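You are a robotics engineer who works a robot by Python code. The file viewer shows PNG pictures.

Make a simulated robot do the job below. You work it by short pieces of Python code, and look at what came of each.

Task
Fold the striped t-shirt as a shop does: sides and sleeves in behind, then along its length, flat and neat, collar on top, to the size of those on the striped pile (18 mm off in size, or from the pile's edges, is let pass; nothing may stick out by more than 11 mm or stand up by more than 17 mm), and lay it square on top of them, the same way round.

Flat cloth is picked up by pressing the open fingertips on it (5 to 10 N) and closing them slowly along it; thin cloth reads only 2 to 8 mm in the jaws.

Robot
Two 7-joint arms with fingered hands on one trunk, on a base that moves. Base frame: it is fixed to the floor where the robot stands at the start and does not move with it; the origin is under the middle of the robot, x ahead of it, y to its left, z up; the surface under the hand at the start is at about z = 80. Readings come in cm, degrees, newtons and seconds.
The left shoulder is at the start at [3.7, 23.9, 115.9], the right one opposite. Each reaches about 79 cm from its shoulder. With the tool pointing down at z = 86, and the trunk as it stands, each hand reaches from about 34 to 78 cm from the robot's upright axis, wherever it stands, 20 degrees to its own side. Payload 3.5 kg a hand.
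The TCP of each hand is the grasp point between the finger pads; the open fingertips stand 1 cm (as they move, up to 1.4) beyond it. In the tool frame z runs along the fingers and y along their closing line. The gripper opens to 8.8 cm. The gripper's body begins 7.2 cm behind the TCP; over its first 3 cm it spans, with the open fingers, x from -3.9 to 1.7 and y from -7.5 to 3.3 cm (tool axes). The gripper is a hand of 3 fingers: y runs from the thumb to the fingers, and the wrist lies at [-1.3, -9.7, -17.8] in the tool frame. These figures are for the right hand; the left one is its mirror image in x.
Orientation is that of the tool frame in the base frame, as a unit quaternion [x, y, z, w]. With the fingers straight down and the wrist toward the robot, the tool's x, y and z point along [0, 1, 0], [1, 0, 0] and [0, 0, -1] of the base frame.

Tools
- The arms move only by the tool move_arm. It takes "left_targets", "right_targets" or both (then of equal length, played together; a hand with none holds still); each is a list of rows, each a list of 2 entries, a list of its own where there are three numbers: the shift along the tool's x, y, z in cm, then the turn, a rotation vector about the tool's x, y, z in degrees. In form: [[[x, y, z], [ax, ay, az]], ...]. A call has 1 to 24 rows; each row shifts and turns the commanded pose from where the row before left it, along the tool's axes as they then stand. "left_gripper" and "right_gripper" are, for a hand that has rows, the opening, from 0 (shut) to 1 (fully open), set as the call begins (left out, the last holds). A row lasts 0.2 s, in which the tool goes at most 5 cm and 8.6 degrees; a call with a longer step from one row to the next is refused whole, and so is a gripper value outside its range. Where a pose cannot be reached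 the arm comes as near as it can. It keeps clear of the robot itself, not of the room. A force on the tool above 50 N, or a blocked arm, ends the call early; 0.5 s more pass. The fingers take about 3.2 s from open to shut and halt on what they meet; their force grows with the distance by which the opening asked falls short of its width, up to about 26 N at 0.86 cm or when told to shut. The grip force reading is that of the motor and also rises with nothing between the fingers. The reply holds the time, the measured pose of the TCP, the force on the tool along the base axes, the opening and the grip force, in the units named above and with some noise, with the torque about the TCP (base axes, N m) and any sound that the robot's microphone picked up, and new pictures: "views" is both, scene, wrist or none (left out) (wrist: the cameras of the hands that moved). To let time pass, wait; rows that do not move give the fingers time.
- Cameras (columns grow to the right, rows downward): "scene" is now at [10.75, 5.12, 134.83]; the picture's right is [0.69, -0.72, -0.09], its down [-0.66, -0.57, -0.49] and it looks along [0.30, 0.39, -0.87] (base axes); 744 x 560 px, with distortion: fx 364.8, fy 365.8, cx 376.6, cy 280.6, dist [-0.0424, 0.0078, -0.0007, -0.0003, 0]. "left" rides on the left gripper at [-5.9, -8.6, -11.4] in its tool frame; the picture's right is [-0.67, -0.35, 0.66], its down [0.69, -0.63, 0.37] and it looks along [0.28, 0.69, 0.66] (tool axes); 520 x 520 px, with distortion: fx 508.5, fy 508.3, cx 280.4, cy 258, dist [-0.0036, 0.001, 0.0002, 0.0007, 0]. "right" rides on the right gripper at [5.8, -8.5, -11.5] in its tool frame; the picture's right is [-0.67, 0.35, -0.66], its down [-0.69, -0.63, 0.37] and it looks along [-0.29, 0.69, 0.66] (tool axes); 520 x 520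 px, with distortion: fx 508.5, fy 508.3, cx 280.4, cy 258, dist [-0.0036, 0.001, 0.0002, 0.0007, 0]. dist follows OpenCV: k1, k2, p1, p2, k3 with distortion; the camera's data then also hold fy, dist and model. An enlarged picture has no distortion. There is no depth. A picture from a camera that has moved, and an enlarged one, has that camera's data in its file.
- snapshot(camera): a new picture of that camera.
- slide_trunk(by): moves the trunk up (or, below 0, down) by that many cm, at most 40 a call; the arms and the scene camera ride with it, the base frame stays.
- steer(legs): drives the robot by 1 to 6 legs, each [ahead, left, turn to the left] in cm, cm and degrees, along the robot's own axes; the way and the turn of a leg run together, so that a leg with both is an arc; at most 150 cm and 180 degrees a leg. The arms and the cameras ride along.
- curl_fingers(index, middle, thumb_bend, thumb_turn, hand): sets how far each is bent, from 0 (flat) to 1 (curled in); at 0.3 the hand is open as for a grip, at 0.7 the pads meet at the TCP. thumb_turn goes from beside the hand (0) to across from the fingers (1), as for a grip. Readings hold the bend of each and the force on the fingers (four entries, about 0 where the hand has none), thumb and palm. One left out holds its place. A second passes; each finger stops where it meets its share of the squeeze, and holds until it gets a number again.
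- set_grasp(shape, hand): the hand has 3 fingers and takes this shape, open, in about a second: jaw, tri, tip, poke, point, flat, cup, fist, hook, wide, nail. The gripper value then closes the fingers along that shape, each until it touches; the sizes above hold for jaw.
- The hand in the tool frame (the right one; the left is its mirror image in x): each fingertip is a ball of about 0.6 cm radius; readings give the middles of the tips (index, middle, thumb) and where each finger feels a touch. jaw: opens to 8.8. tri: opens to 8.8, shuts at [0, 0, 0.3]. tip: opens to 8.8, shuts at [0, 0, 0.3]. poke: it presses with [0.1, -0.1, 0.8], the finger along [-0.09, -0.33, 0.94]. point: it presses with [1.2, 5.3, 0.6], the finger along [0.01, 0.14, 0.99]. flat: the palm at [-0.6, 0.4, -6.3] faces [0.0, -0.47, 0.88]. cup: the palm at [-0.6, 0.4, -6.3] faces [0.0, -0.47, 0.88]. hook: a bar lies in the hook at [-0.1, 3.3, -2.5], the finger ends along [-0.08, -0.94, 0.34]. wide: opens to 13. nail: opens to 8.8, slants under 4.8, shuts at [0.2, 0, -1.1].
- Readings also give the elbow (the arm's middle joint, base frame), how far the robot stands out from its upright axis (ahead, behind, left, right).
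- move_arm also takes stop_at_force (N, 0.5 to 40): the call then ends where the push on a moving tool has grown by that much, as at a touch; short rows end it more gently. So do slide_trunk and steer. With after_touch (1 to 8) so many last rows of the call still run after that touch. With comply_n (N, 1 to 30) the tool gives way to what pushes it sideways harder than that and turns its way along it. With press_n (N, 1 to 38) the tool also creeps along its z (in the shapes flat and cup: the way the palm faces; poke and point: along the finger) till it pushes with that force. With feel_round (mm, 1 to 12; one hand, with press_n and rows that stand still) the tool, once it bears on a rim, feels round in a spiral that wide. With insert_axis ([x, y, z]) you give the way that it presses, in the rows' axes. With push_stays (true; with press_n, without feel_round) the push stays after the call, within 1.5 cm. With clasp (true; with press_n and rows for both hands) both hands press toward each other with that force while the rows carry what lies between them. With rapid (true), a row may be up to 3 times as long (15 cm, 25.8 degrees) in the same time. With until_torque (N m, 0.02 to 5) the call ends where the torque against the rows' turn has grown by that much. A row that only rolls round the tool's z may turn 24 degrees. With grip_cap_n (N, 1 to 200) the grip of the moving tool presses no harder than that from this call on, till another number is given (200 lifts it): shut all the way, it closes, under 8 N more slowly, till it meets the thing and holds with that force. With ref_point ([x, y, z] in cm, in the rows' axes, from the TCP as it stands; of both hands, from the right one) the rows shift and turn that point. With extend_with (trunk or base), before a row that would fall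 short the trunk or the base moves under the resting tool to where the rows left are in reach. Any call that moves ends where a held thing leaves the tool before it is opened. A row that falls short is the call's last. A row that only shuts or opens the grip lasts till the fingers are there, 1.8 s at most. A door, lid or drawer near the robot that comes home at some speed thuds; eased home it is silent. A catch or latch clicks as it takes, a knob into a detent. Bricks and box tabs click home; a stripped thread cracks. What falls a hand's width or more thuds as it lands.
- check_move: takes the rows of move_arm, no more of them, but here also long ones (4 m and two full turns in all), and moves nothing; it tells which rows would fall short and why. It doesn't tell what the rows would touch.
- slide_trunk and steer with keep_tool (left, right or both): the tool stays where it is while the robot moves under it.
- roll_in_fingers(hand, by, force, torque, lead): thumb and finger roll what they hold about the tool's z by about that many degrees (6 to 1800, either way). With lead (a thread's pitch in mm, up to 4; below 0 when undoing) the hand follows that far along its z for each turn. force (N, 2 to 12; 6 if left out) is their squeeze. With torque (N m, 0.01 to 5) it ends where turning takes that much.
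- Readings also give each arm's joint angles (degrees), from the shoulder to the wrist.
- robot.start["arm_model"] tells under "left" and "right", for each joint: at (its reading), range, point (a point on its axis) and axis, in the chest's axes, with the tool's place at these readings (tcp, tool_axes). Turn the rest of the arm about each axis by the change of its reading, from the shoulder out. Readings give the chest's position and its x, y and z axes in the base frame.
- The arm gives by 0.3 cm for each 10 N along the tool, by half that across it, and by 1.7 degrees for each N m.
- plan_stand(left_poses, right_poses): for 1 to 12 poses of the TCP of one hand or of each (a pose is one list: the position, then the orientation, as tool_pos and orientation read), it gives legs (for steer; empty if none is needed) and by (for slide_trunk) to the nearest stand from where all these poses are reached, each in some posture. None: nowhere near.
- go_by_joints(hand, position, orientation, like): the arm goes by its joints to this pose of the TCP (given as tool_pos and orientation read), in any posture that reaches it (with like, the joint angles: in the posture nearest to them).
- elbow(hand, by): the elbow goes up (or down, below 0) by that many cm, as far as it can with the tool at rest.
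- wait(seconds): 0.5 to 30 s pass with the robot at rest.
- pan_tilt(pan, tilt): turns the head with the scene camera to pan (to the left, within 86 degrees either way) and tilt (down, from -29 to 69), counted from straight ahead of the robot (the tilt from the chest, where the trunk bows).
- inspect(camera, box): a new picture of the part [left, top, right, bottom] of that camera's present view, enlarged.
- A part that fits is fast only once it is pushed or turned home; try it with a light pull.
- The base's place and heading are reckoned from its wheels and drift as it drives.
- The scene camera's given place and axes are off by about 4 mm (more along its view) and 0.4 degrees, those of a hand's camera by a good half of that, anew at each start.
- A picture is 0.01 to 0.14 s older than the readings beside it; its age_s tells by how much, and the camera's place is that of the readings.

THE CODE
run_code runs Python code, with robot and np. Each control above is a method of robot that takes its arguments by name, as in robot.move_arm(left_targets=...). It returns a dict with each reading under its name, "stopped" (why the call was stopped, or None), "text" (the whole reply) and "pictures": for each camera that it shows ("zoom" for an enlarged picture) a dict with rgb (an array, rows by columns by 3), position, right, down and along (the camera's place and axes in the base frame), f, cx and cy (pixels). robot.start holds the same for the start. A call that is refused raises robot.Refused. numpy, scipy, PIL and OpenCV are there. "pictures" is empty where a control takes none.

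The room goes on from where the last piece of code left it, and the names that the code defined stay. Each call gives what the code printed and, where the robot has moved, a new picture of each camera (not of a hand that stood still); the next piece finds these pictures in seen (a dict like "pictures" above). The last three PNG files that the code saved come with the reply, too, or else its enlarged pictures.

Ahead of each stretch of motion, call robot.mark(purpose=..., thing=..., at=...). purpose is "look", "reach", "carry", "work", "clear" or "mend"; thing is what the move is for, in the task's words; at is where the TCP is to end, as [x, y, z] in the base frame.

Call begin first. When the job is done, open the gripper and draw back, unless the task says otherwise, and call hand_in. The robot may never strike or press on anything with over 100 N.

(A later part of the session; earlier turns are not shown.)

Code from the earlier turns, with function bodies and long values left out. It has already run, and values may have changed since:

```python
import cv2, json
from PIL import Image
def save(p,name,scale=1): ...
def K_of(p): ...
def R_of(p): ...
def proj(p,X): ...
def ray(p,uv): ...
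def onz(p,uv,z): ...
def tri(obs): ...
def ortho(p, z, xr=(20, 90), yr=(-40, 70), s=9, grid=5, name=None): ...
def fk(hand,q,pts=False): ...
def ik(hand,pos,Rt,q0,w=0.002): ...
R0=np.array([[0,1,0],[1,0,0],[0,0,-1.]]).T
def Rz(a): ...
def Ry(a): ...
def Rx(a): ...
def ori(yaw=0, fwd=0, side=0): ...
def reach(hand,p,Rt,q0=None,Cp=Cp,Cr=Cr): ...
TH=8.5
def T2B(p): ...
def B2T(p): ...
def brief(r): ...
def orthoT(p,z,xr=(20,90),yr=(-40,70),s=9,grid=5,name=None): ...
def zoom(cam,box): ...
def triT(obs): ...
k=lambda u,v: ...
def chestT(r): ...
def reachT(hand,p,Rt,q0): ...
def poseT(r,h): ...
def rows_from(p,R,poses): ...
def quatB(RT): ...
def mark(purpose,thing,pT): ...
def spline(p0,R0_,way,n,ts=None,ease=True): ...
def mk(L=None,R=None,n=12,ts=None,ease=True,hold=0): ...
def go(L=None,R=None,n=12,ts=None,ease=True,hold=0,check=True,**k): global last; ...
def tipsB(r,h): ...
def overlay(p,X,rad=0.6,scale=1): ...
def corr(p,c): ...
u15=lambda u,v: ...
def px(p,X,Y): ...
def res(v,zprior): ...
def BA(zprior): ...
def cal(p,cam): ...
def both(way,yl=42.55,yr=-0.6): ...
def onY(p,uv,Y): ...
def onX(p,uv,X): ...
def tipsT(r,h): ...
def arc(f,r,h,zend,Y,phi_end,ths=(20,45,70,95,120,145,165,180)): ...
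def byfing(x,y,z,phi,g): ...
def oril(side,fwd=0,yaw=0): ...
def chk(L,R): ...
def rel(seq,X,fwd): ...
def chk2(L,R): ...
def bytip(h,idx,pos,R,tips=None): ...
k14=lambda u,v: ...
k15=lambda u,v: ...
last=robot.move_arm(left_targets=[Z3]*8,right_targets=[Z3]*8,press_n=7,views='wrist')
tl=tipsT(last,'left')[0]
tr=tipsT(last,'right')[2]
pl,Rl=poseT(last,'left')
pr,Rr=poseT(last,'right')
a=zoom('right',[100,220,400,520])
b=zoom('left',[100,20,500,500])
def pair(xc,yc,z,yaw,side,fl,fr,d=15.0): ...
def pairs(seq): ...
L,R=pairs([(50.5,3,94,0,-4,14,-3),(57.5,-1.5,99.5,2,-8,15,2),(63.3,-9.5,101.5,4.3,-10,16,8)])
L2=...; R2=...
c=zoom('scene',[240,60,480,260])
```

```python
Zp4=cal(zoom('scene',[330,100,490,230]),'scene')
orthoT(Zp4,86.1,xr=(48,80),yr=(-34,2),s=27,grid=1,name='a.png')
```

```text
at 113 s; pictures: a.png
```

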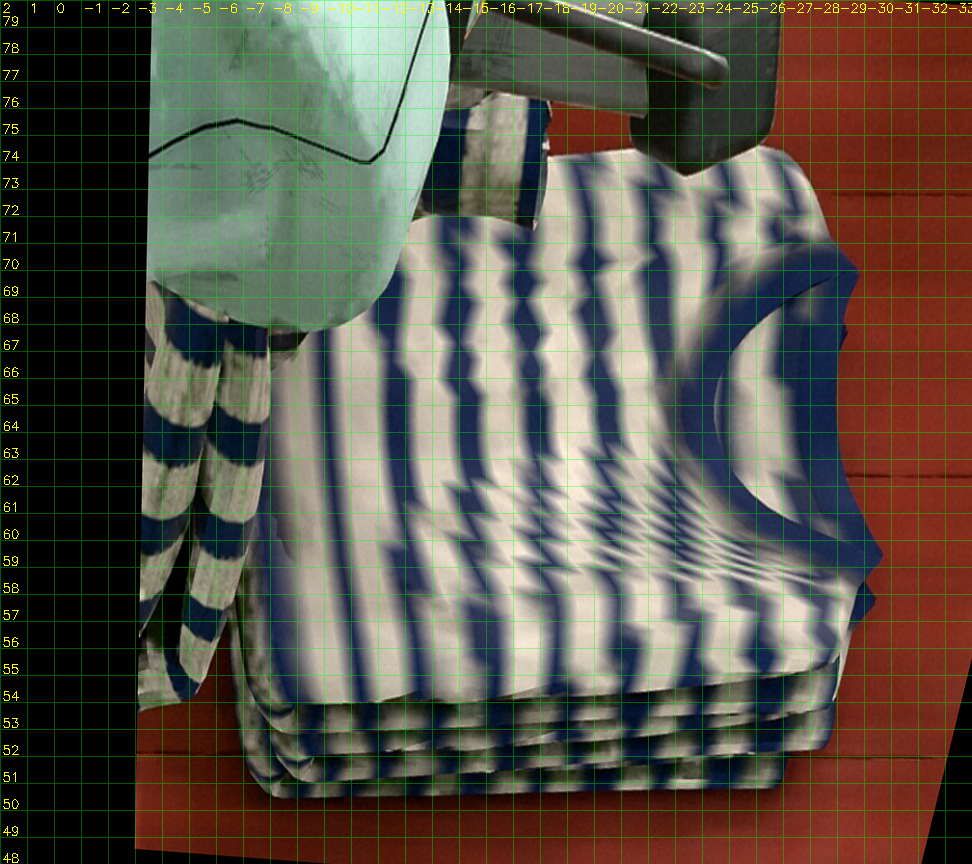

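```python
L,R=pairs([(64.3,-15,100.3,4.3,-10,16,8),(64.7,-19.3,96,4.3,-9,16,5),(64.9,-22.3,91.3,4.3,-5,16,3)])
go(L,R,n=14,views='wrist')
c=zoom('scene',[300,70,500,250]); save(c,'a.png',1.4); Zp5=cal(c,'scene')
```

```text
t=116.5 stopped=None base=[1.4, -7.38, 8.5] trunk=[-23.4, 22.0]
 l T=[57.43, -22.87, 91.31] F=[-0.3, 0.3, 0.9] open=0.0 gf=26.0 ff=[0.1, 0.0, 0.1, 0.0, 0.1, 0.0] q=[84, 0, -72, 63, 47, -94, 120]
 r T=[72.34, -21.72, 91.37] F=[0.7, -0.2, 0.1] open=0.0 gf=26.1 ff=[0.1, 0.1, 0.0, 0.1, 0.0, 0.0] q=[80, 30, -62, 50, 66, -66, 54]
at 117 s; pictures: scene, right, left, a.png
```

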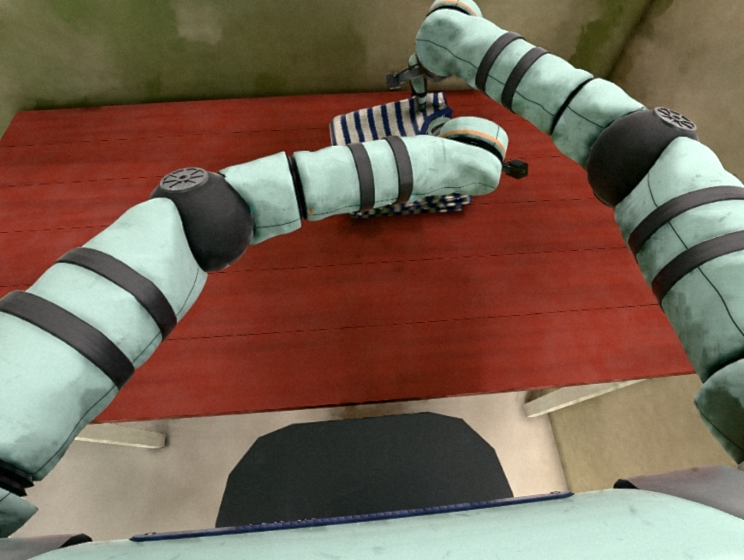

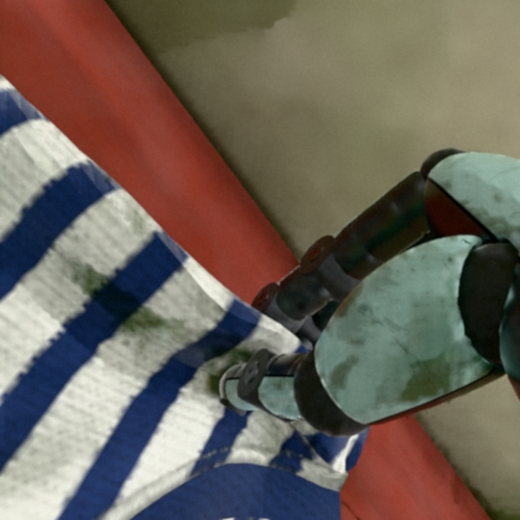

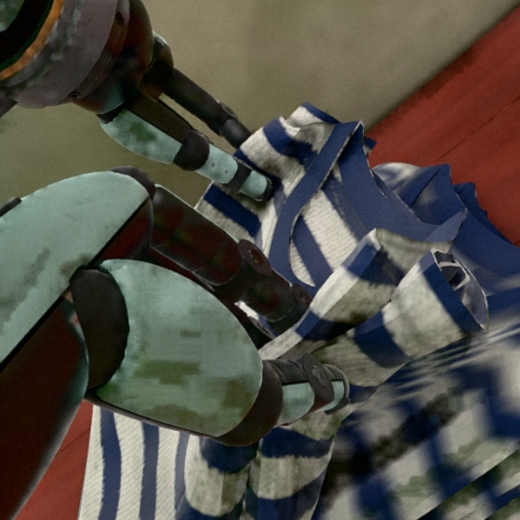

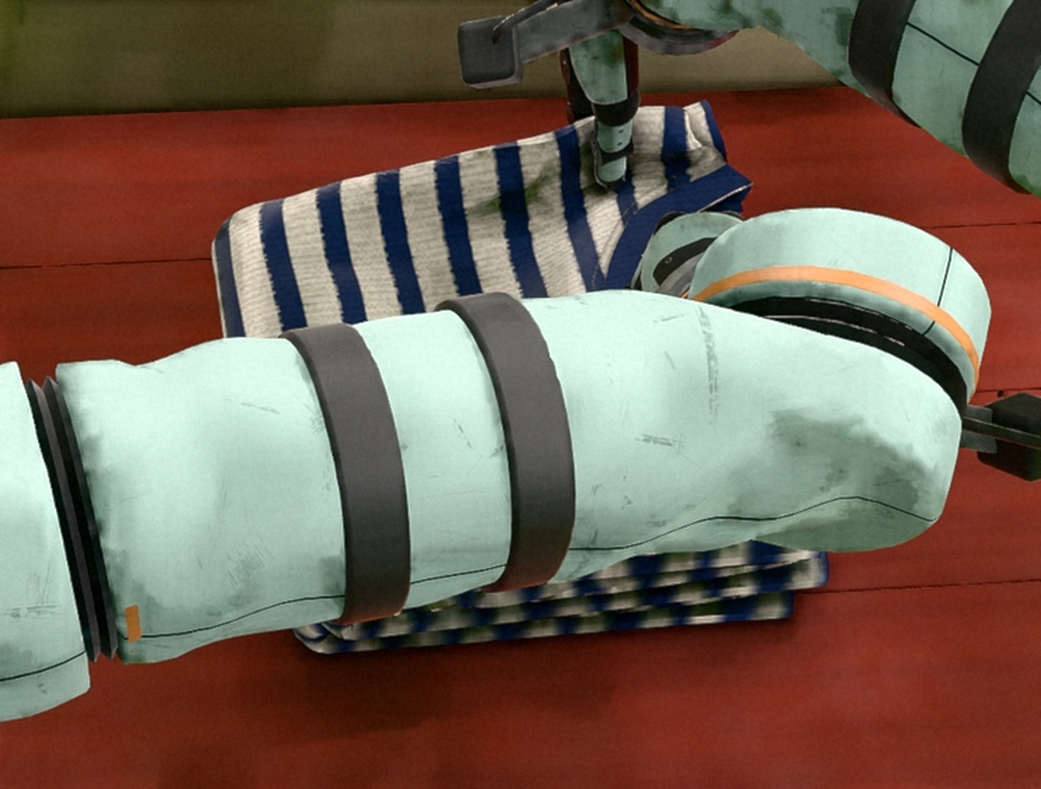

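```python
PILE=np.array([(53.9,-8.0),(54.1,-16),(54.6,-22),(55.3,-28.8),(59.4,-30.7),(64.5,-29.0),(69.8,-29.8),(74.4,-27),(74.7,-24),(74.2,-18),(73.2,-12),(72.8,-7.5),(71.5,-6.3),(65,-6.3),(57,-7.1)])
def withpile(im,xr,yr,s):
    im=im.copy(); pts=np.array([[(yr[1]-y)*s,(xr[1]-x)*s] for x,y in PILE]).round().astype(np.int32)
    cv2.polylines(im,[pts],True,(255,0,255),2); return im
W9={k:cal(v,k) for k,v in last['pictures'].items()}
xr=(50,80); yr=(-34,0)
i1=withpile(orthoT(Zp5,88.6,xr=xr,yr=yr,s=22,grid=1),xr,yr,22); i2=withpile(orthoT(W9['left'],88.6,xr=xr,yr=yr,s=22,grid=1),xr,yr,22)
Image.fromarray(np.hstack([i1,i2])).save('a.png')
```

```text
at 117 s; pictures: a.png
```

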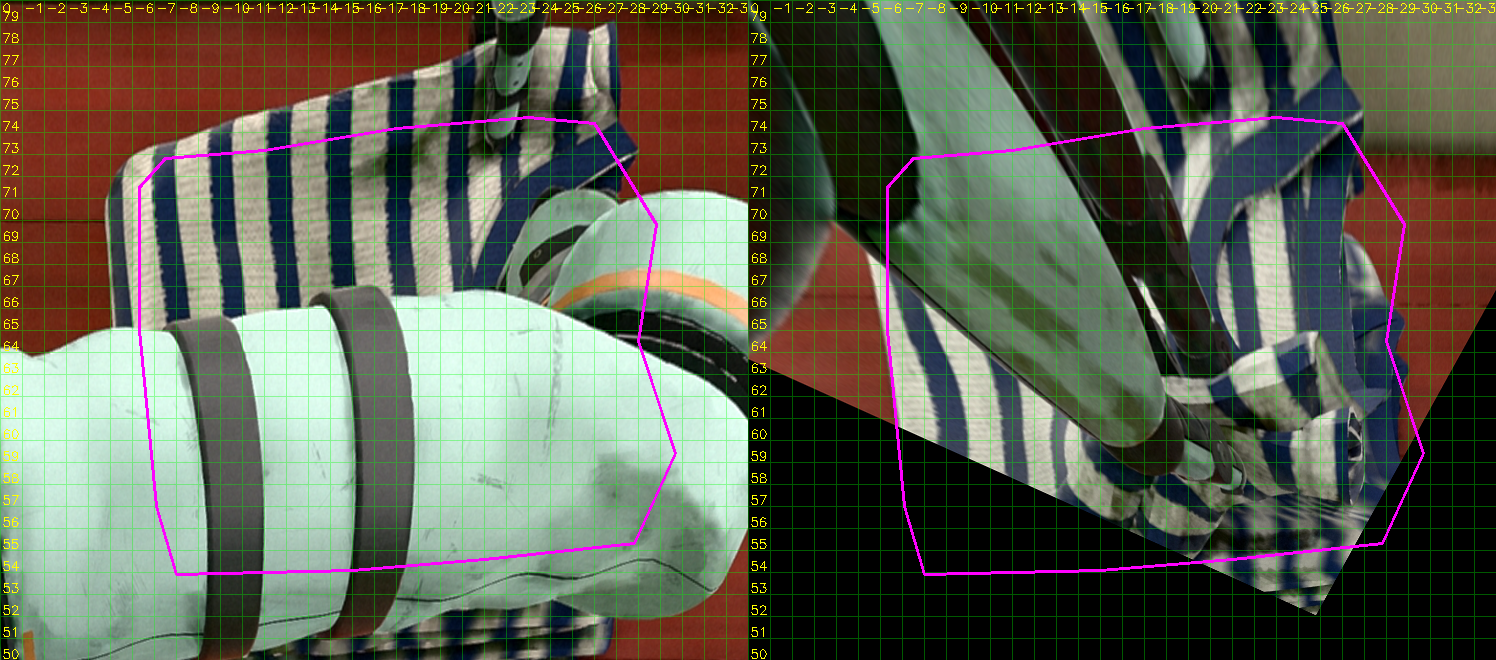

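```python
L,R=pairs([(64.95,-23.5,89.9,4.3,-2,15,2),(65.0,-24.0,88.2,4.3,0,14,1)])
go(L,R,n=6)
mark('clear','folded striped t-shirt on the pile',(74.5,-23.3,88.4))
L,R=pairs([(65.0,-24.0,88.4,4.3,0,12,1,17.6)])
go(L,R,n=7,ease=False,hold=1,left_gripper=0.4,right_gripper=0.4,views='wrist')
print(tipsT(last,'left').round(2),tipsT(last,'right').round(2))
c=zoom('scene',[300,70,500,250]); save(c,'a.png',1.4)
```

```text
t=118.3 stopped=None base=[1.4, -7.38, 8.5] trunk=[-23.4, 22.0]
 l T=[57.42, -24.62, 88.27] F=[0.2, 0.8, 1.6] open=0.0 gf=25.7 ff=[0.1, 0.0, 0.1, 0.1, 0.0, 0.0] q=[91, -8, -83, 46, 56, -85, 117]
 r T=[72.53, -23.41, 88.26] F=[0.6, 1.8, 3.1] open=0.0 gf=26.1 ff=[0.1, 0.0, 0.0, 0.0, 0.1, 0.0] q=[78, 29, -59, 43, 71, -59, 46]

t=121.3 stopped=None base=[1.4, -7.38, 8.5] trunk=[-23.4, 22.0]
 l T=[56.25, -24.51, 88.4] F=[1.4, -0.2, 0.4] open=3.51 gf=0.0 ff=[0.0, 0.0, 0.0, 0.0, 0.0, 0.0] q=[93, -6, -86, 50, 62, -87, 120]
 r T=[73.8, -23.37, 88.39] F=[-0.8, 1.1, 0.1] open=3.57 gf=0.1 ff=[0.0, 0.1, 0.1, 0.0, 0.1, 0.0] q=[80, 25, -58, 33, 73, -57, 38]

[[ 58.58 -24.87  88.58]
 [ 58.58 -23.45  88.64]
 [ 53.85 -24.77  87.56]] [[ 76.21 -22.62  88.12]
 [ 76.22 -24.09  88.15]
 [ 71.27 -23.55  88.12]]
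at 121 s; pictures: scene, right, left, a.png
```

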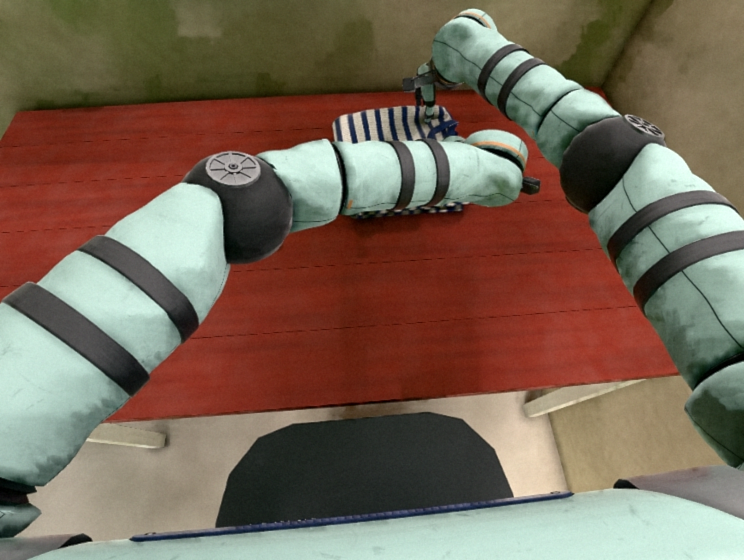

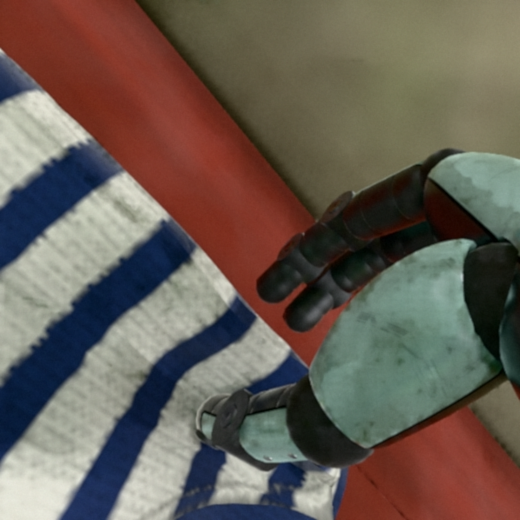

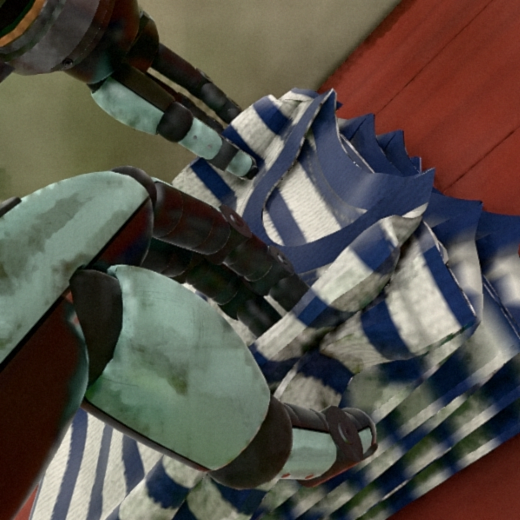

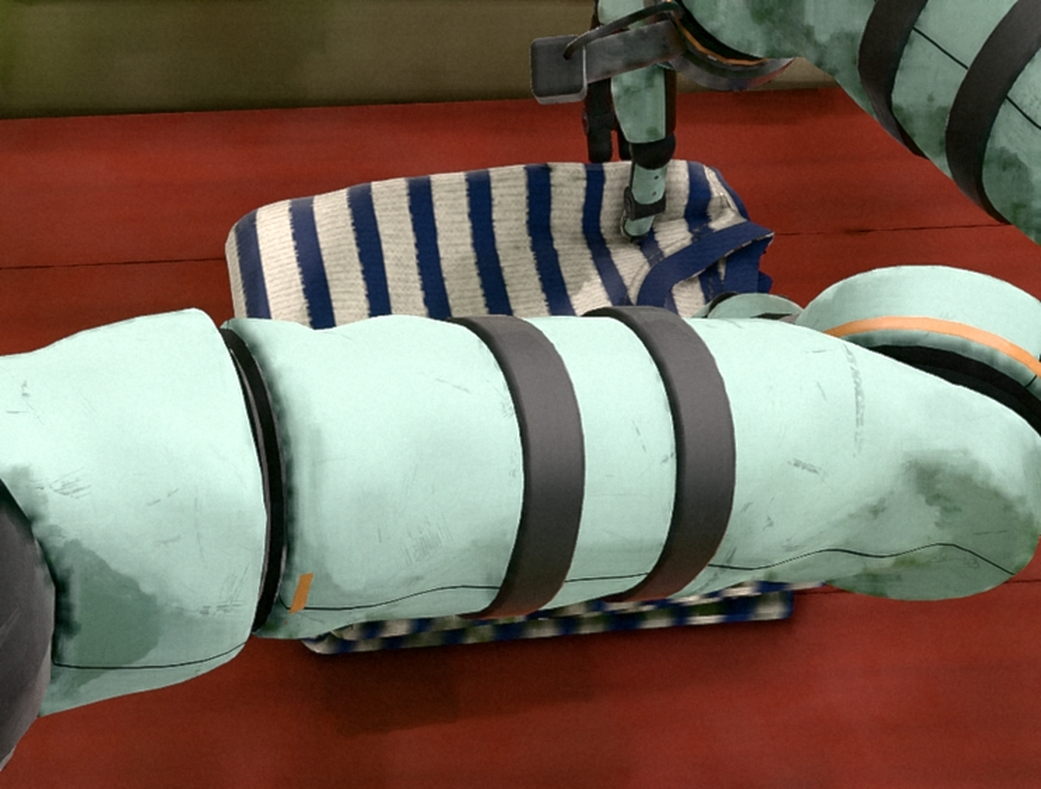

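```python
Rl=Rz(4.3)@Ry(-10)@R0; Rr=Rz(4.3)@Ry(-5)@R0
wl=[((55.3,-24.6,89.5),Rl),((53.0,-24.7,90.8),Rl),((50.5,-22,94),Rl),((47,-4,97),oril(0,5,-15))]
wr=[((74.5,-23.3,89.6),Rr),((75.8,-23.3,91.3),Rz(4.3)@Ry(-10)@R0),((73.5,-27,95),Rz(8)@Ry(-10)@R0),((62,-38,98),oril(0,5,20))]
mark('clear','folded striped t-shirt on the pile',(62,-38,98))
go(wl,wr,n=16,ts=[1,2,3,5.5],views='wrist')
c=zoom('scene',[310,80,490,240]); save(c,'a.png',1.5); Zp6=cal(c,'scene')
xr=(48,80); yr=(-34,-2)
Image.fromarray(withpile(orthoT(Zp6,88.4,xr=xr,yr=yr,s=27,grid=1),xr,yr,27)).save('b.png')
```

```text
t=125.1 stopped=None base=[1.4, -7.38, 8.5] trunk=[-23.4, 22.0]
 l T=[46.99, -4.0, 96.97] F=[0.3, -2.5, 0.2] open=3.51 gf=0.1 ff=[0.0, 0.0, 0.0, 0.0, 0.1, 0.0] q=[88, 48, -78, 122, 72, -92, 113]
 r T=[61.91, -37.99, 97.89] F=[0.0, 1.1, -0.1] open=3.54 gf=0.2 ff=[0.0, 0.0, 0.0, 0.1, 0.0, 0.0] q=[65, 71, -52, 88, 92, -58, 29]
at 125 s; pictures: scene, right, left, a.png, b.png
```

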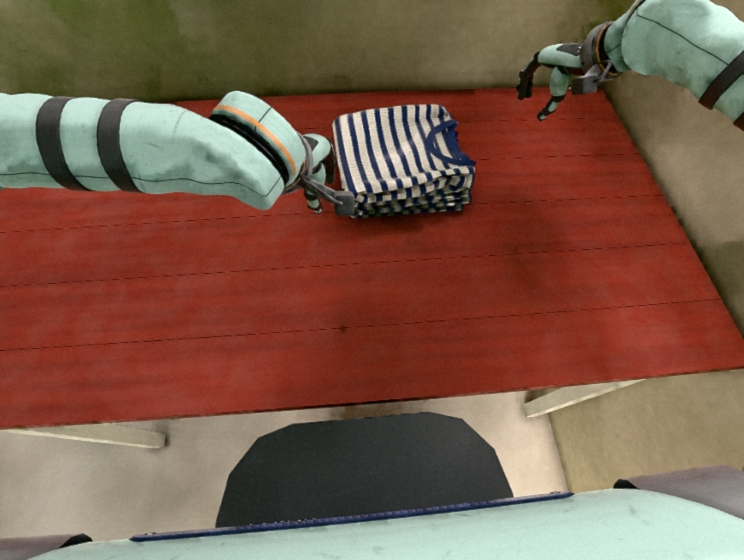

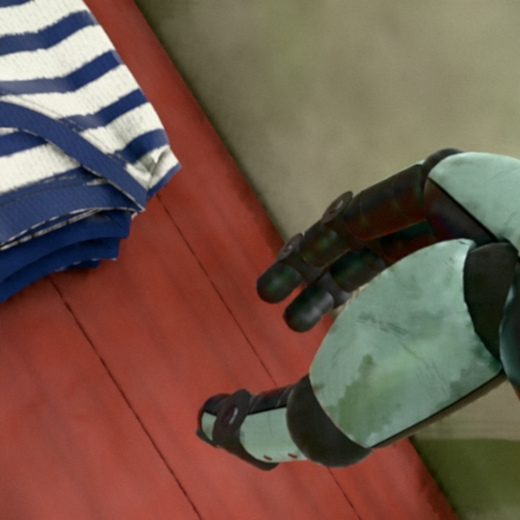

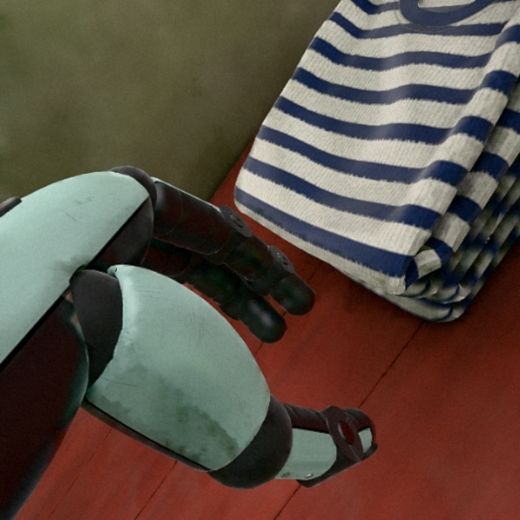

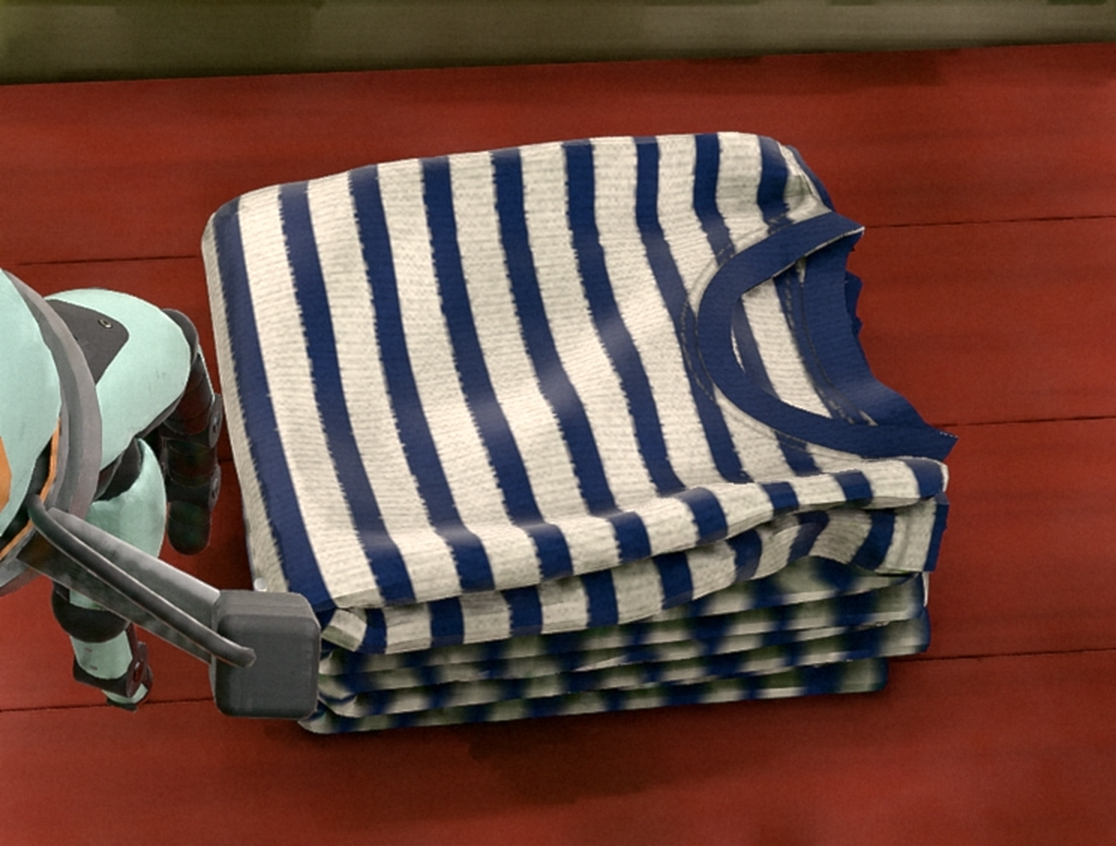

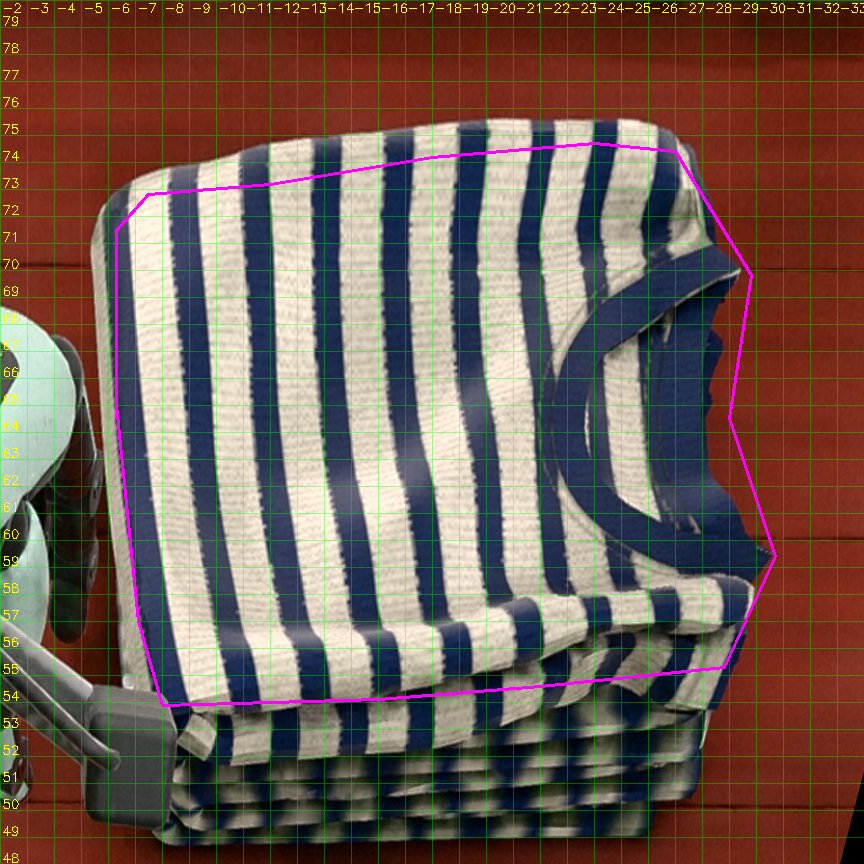

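```python
a=zoom('left',[220,0,520,330]); save(a,'a.png',2); aL=cal(a,'left')
b=zoom('right',[0,0,260,320]); save(b,'b.png',2); bR=cal(b,'right')
Zp7=cal(zoom('scene',[345,140,485,230]),'scene'); save(Zp7,'c.png',1.6)
print(a['rgb'].shape,b['rgb'].shape,Zp7['rgb'].shape)
```

```text
(520, 520, 3) (520, 520, 3) (564, 744, 3)
at 125 s; pictures: a.png, b.png, c.png
```

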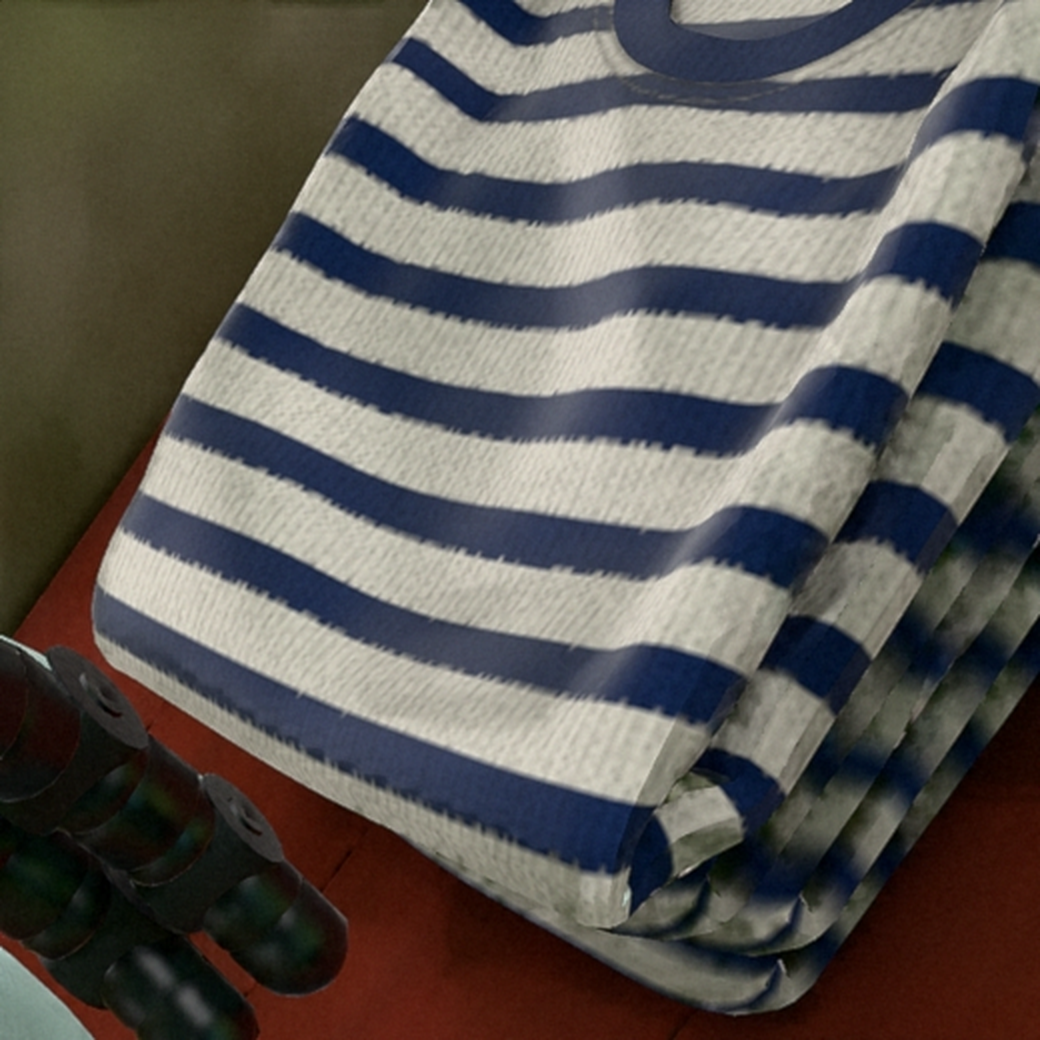

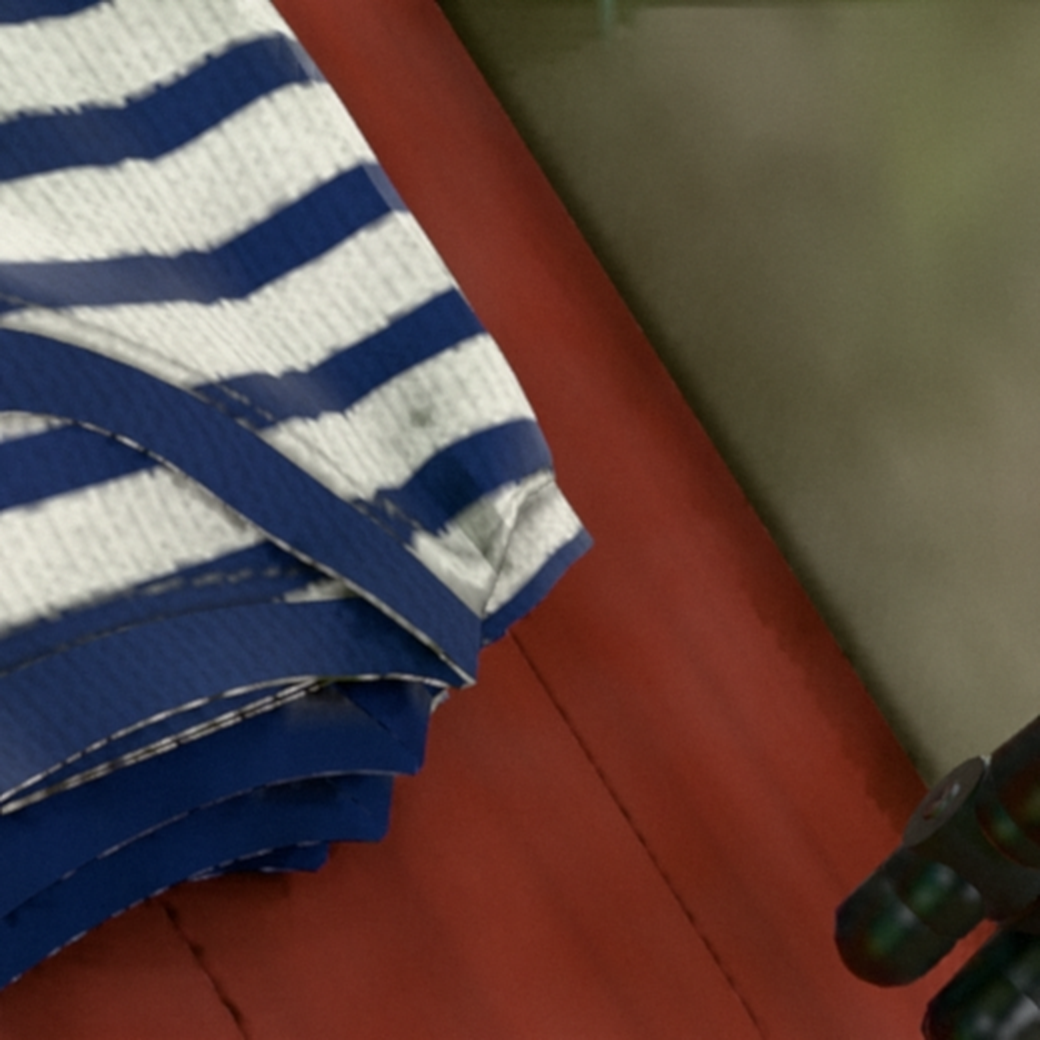

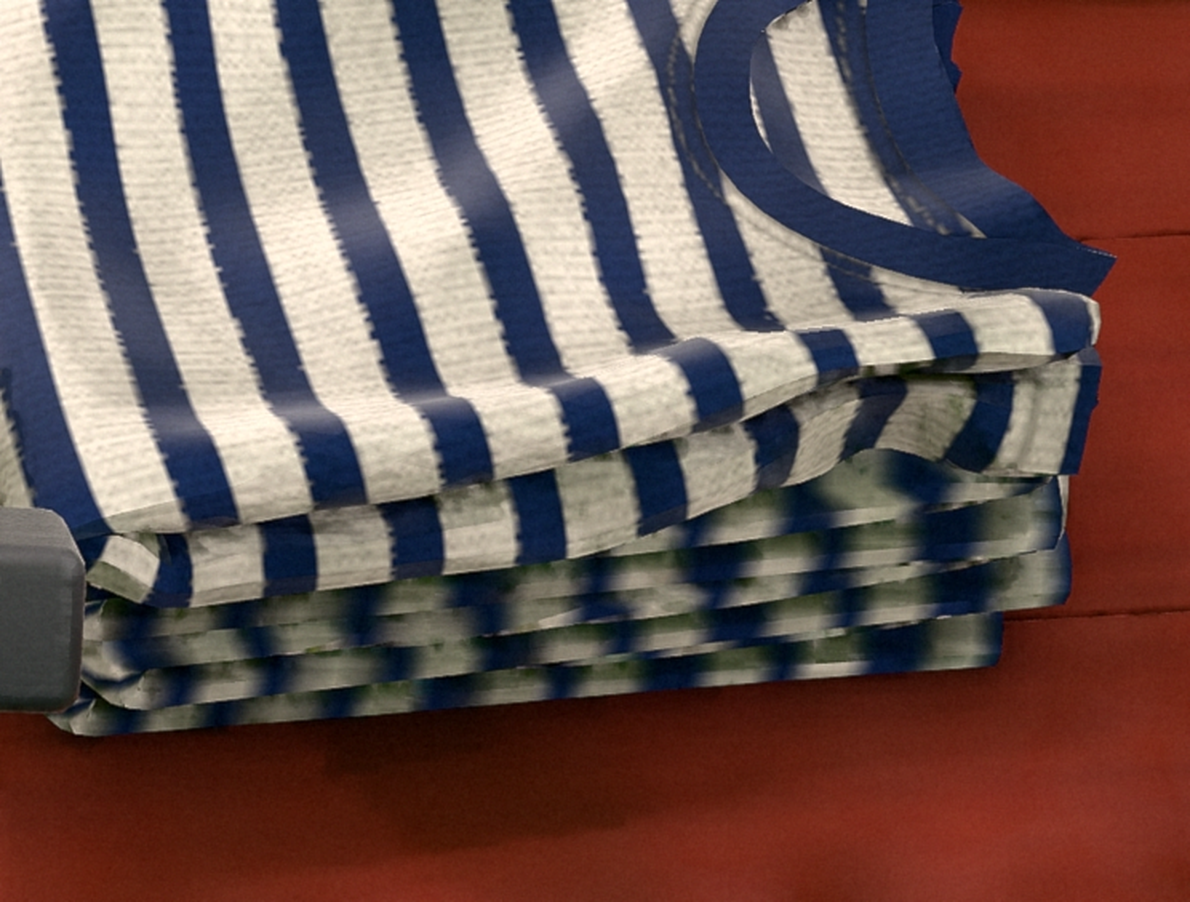

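```python
h2=lambda u,v:((u+.5)/2-.5,(v+.5)/2-.5); s16=lambda u,v:((u+.5)/1.6-.5,(v+.5)/1.6-.5); s15=lambda u,v:((u+.5)/1.5-.5,(v+.5)/1.5-.5)
for n,l,s in [('rim2',(650,645),(205,430)),('rim3',(745,507),(325,408)),('rim4',(838,367),(462,398)),('rim5',(928,222),(595,380)),('rim6',(1000,78),(712,342)),('low3',(830,543),(366,503)),('low4',(905,392),(493,478)),('low5',(985,247),(619,447))]:
    print(n,end=' '); triT([(aL,h2(*l)),(Zp7,s16(*s))])
print('collar front inner',end=' '); triT([(aL,h2(672,22)),(Zp6,s15(742,293))])
for n,l,s in [('far2',(142,492),(307,181)),('far3',(184,394),(376,164)),('far4',(240,305),(448,156)),('far5',(298,211),(520,147)),('far6',(352,114),(590,139)),('far7',(410,37),(656,136))]:
    print(n,end=' '); triT([(aL,h2(*l)),(Zp6,s15(*s))])
for n,r_,s in [('far tip',(473,683),(864,230)),('collar inner/stripe',(75,421),(742,293)),('rib/shoulder',(482,617),(833,211)),('far8',(487,333),(719,134)),('far7',(406,211),(656,136)),('far9',(553,468),(781,141)),('valley7',(222,299),(658,222)),('valley6',(145,160),(593,205))]:
    print(n,end=' '); triT([(bR,h2(*r_)),(Zp6,s15(*s))])
```

```text
rim2 [ 54.97 -11.14  89.48] [[-4.4, -1.0], [1.9, 4.2]]
rim3 [ 54.19 -13.42  90.53] [[-8.8, -3.1], [2.5, 8.9]]
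rim4 [ 54.72 -16.15  90.09] [[-7.1, -2.7], [1.7, 7.3]]
rim5 [ 55.05 -18.81  90.03] [[-7.1, -2.7], [1.4, 7.3]]
rim6 [ 55.34 -21.13  90.43] [[-10.3, -3.8], [1.8, 10.7]]
low3 [ 54.49 -14.29  87.83] [[-0.2, -0.1], [0.0, 0.2]]
low4 [ 54.54 -16.81  88.36] [[1.3, 0.5], [-0.2, -1.4]]
low5 [ 54.88 -19.39  88.57] [[-0.7, -0.3], [0.1, 0.8]]
collar front inner [ 68.39 -24.87  87.09] [[-0.8, 0.0], [0.3, 0.6]]
far2 [73.41 -9.33 88.78] [[0.0, 0.0], [0.1, -0.0]]
far3 [ 73.26 -11.87  89.46] [[-0.4, 0.4], [0.5, 0.2]]
far4 [ 73.53 -14.51  89.44] [[-0.4, 0.3], [0.4, 0.2]]
far5 [ 73.62 -17.19  89.58] [[-1.2, 0.6], [1.1, 0.7]]
far6 [ 73.18 -19.66  90.09] [[-1.5, 0.5], [1.2, 1.0]]
far7 [ 73.62 -22.16  89.76] [[-1.4, 0.4], [1.0, 0.9]]
far tip [ 70.68 -29.69  87.72] [[0.3, -0.1], [0.0, 0.2]]
collar inner/stripe [ 66.05 -24.26  88.84] [[6.5, -6.2], [1.4, 5.0]]
rib/shoulder [ 71.57 -28.66  87.88] [[0.4, -0.3], [0.0, 0.3]]
far8 [ 73.43 -24.38  89.91] [[0.5, -0.2], [0.0, 0.3]]
far7 [ 73.1  -21.99  90.15] [[1.3, -0.7], [0.0, 1.0]]
far9 [ 73.75 -26.84  89.26] [[0.4, -0.2], [0.0, 0.3]]
valley7 [ 70.51 -21.99  88.22] [[7.7, -6.5], [1.2, 6.6]]
valley6 [ 70.4  -19.57  88.87] [[13.0, -10.8], [2.0, 11.1]]
at 125 s; pictures: none, as the robot has not moved
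```

```python
from scipy import ndimage as ndi
def blueness(p):
    im=p['rgb'].astype(np.float32); im=cv2.GaussianBlur(im,(0,0),1.3)
    return (im[...,2]-im[...,0])/(im.sum(2)+30)   # >0 blue, ~ -0.04 white, << 0 red
def sweep(pa,pb,xr,yr,zs,s=8):
    Ba,Bb=[np.clip((blueness(p)-0.06)/0.06,-1,1) for p in(pa,pb)]
    H=int((xr[1]-xr[0])*s); W=int((yr[1]-yr[0])*s); jj,ii=np.meshgrid(np.arange(W),np.arange(H)); C=[]
    for z in zs:
        X=np.stack([xr[1]-ii/s,yr[1]-jj/s,np.full(ii.shape,z)],-1).reshape(-1,3)@Rz(TH).T
        ims=[]
        for p,B in((pa,Ba),(pb,Bb)):
            uv=proj(p,X).reshape(H,W,2).astype(np.float32); ims.append(cv2.remap(B,uv[...,0],uv[...,1],cv2.INTER_LINEAR,borderValue=np.nan))
        d=np.abs(ims[0]-ims[1]); ok=np.isfinite(d); d=np.where(ok,d,0.9)
        C.append(ndi.uniform_filter(d,(int(0.7*s),int(2.6*s))))
    return np.array(C)
def showsec(C,zs,xr,yr,Ys,s=8,name='a.png'):
    rows=[]
    for Y in Ys:
        j=int((yr[1]-Y)*s); M=C[:,::-1,j][::-1]   # z down rows reversed, X' to the right
        im=cv2.resize((255*np.clip(1-M/0.8,0,1)).astype(np.uint8),(int((xr[1]-xr[0])*36),int((zs[-1]-zs[0])*36)),interpolation=cv2.INTER_LINEAR); im=cv2.cvtColor(im,cv2.COLOR_GRAY2RGB)
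        for z in range(int(np.ceil(zs[0])),int(zs[-1])+1):
            y=int((zs[-1]-z)*36); cv2.line(im,(0,y),(im.shape[1],y),(0,160,0),1); cv2.putText(im,str(z),(2,y-2),0,0.4,(255,255,0),1)
        for x in range(int(xr[0]),int(xr[1]),2): cv2.putText(im,str(x),(int((x-xr[0])*36),im.shape[0]-3),0,0.4,(255,120,0),1)
        cv2.putText(im,'Y=%g'%Y,(40,14),0,0.5,(255,0,255),2); rows.append(im)
    Image.fromarray(np.vstack(rows)).save(name)
zs=np.arange(86,91.6,0.1); xr=(52,77); yr=(-32,-4)
WR=cal(last['pictures']['right'],'right'); WL=cal(last['pictures']['left'],'left')
C=sweep(Zp6,WR,xr,yr,zs); showsec(C,zs,xr,yr,[-18,-20,-22,-24],name='a.png')
C=sweep(Zp6,aL,xr,yr,zs); showsec(C,zs,xr,yr,[-12,-15,-18,-20.5],name='b.png')
print(B2T(WR['position']),B2T(WL['position']),B2T(Zp6['position']))
```

```text
[ 50.6070491  -35.68843245 108.59001762] [ 36.32157776  -7.13496262 107.92405706] [ 12.76206241  -7.92673265 135.46634355]
at 125 s; pictures: a.png, b.png
```

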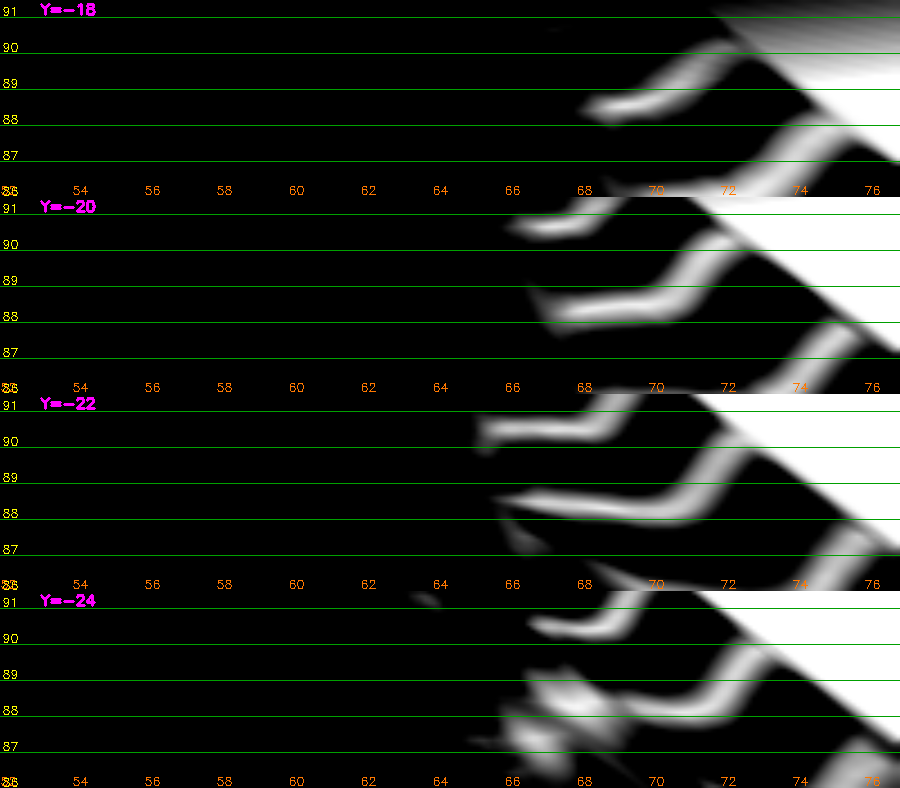

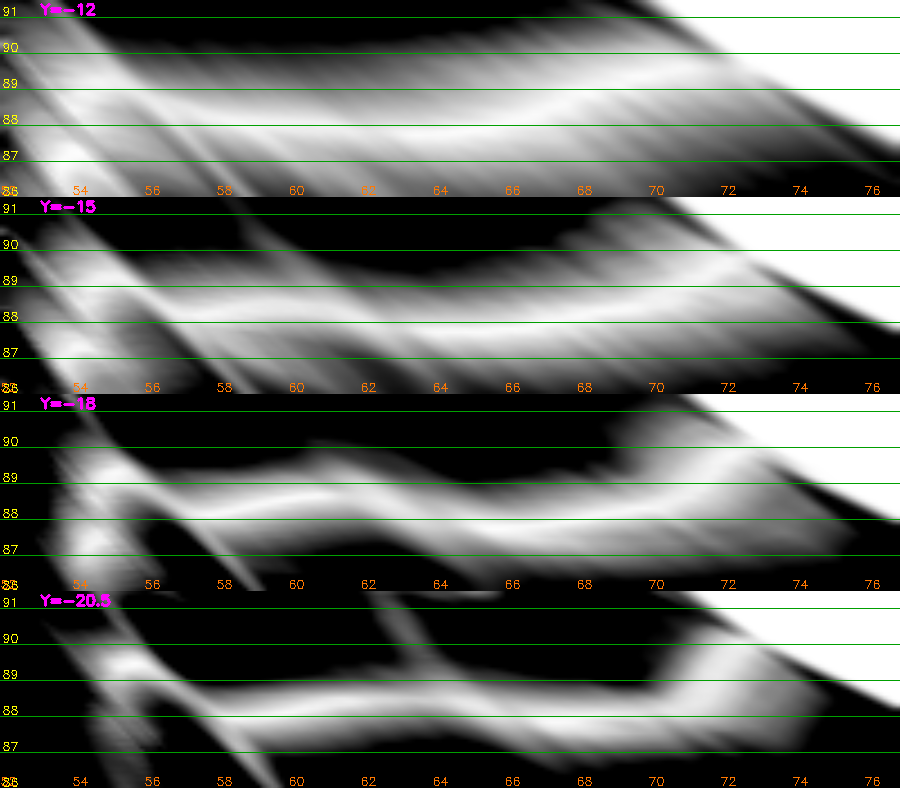

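```python
RLp=Rz(-85.7)@Rx(20)@R0; RRp=Rz(94.3)@Rx(-42)@R0
mark('work','side edges of the folded t-shirt: pat flat',(73,-22,88.5))
wl=[((51.5,-14,96),Rz(-55)@Rx(10)@R0),((56.0,-22.8,92.2),RLp)]
wr=[((66.5,-30,96.5),Rz(62)@Rx(-22)@R0),((71.6,-22.2,92.4),RRp)]
chk(wl+[((55.2,-22.8,88.4),RLp)],wr+[((73,-22.1,88.4),RRp)])
go(wl,wr,n=15,left_gripper=0.5,right_gripper=0.5,views='wrist')
print(tipsT(last,'left').round(2),tipsT(last,'right').round(2))
```

```text
every row is in reach
t=128.6 stopped=None base=[1.4, -7.38, 8.5] trunk=[-23.4, 22.0]
 l T=[55.97, -22.8, 92.03] F=[1.3, -0.3, -0.6] open=4.23 gf=0.1 ff=[0.0, 0.1, 0.0, 0.0, 0.0, 0.0] q=[88, 13, -73, 64, 89, -52, -9]
 r T=[71.58, -22.13, 92.37] F=[1.2, 0.1, -0.3] open=4.26 gf=0.0 ff=[0.0, 0.1, 0.1, 0.0, 0.0, 0.0] q=[68, 36, -41, 52, 109, -58, -84]

[[ 55.81 -25.65  91.56]
 [ 57.15 -25.61  92.04]
 [ 55.85 -19.95  91.79]] [[ 71.17 -19.34  91.83]
 [ 72.19 -19.3   92.77]
 [ 72.05 -24.88  92.14]]
at 129 s; pictures: scene, right, left
```

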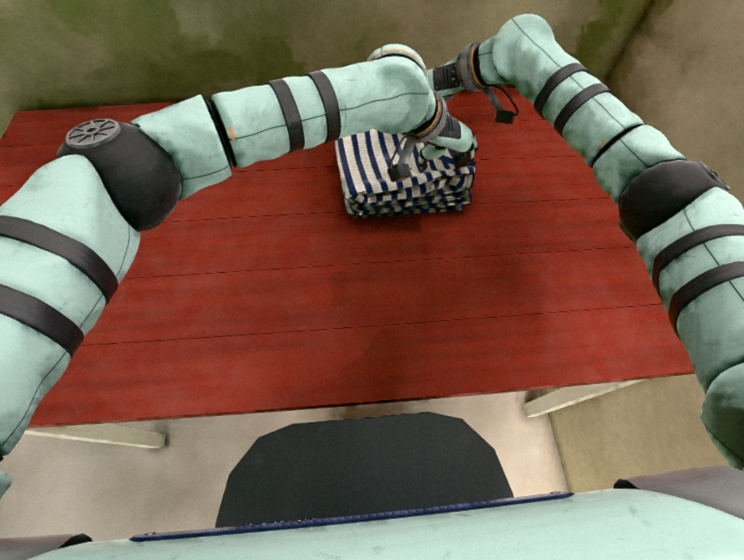

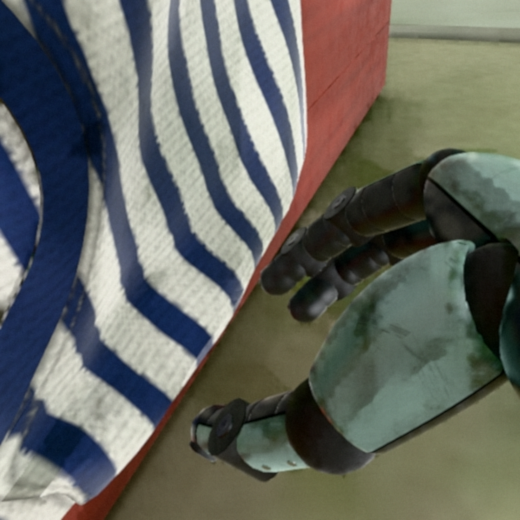

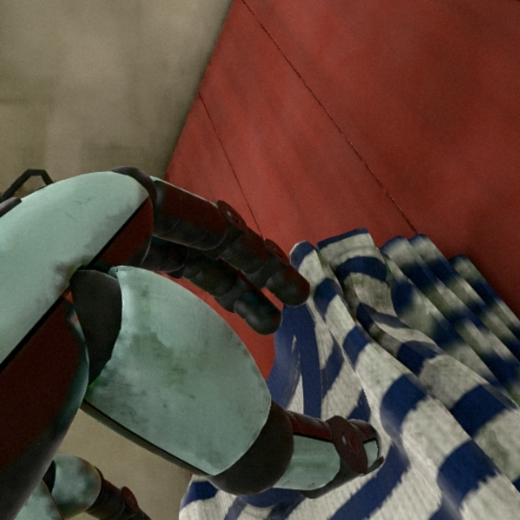

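```python
wl=[((56.7,-22.8,90.7),RLp),((56.1,-22.8,89.4),RLp),((55.5,-22.8,88.5),RLp)]
wr=[((72.1,-22.1,91.0),RRp),((72.8,-22.1,89.6),RRp),((73.3,-22.1,88.55),RRp)]
go(wl,wr,n=9,hold=3,stop_at_force=8,views='wrist')
print(tipsT(last,'left').round(2),tipsT(last,'right').round(2))
```

```text
t=131.3 stopped=None base=[1.4, -7.38, 8.5] trunk=[-23.4, 22.0]
 l T=[55.51, -22.73, 88.57] F=[0.9, -0.4, 0.9] open=4.23 gf=0.2 ff=[0.0, 0.0, 0.1, 0.0, 0.0, 0.1] q=[85, 12, -74, 63, 85, -49, -10]
 r T=[73.27, -22.11, 88.57] F=[-0.6, 0.3, 1.1] open=4.29 gf=0.1 ff=[0.0, 0.0, 0.0, 0.0, 0.0, 0.0] q=[69, 28, -38, 37, 111, -56, -97]

[[ 55.35 -25.58  88.1 ]
 [ 56.69 -25.53  88.58]
 [ 55.38 -19.88  88.32]] [[ 72.91 -19.35  87.9 ]
 [ 73.89 -19.28  88.98]
 [ 73.71 -24.86  88.35]]
at 131 s; pictures: scene, right, left
```

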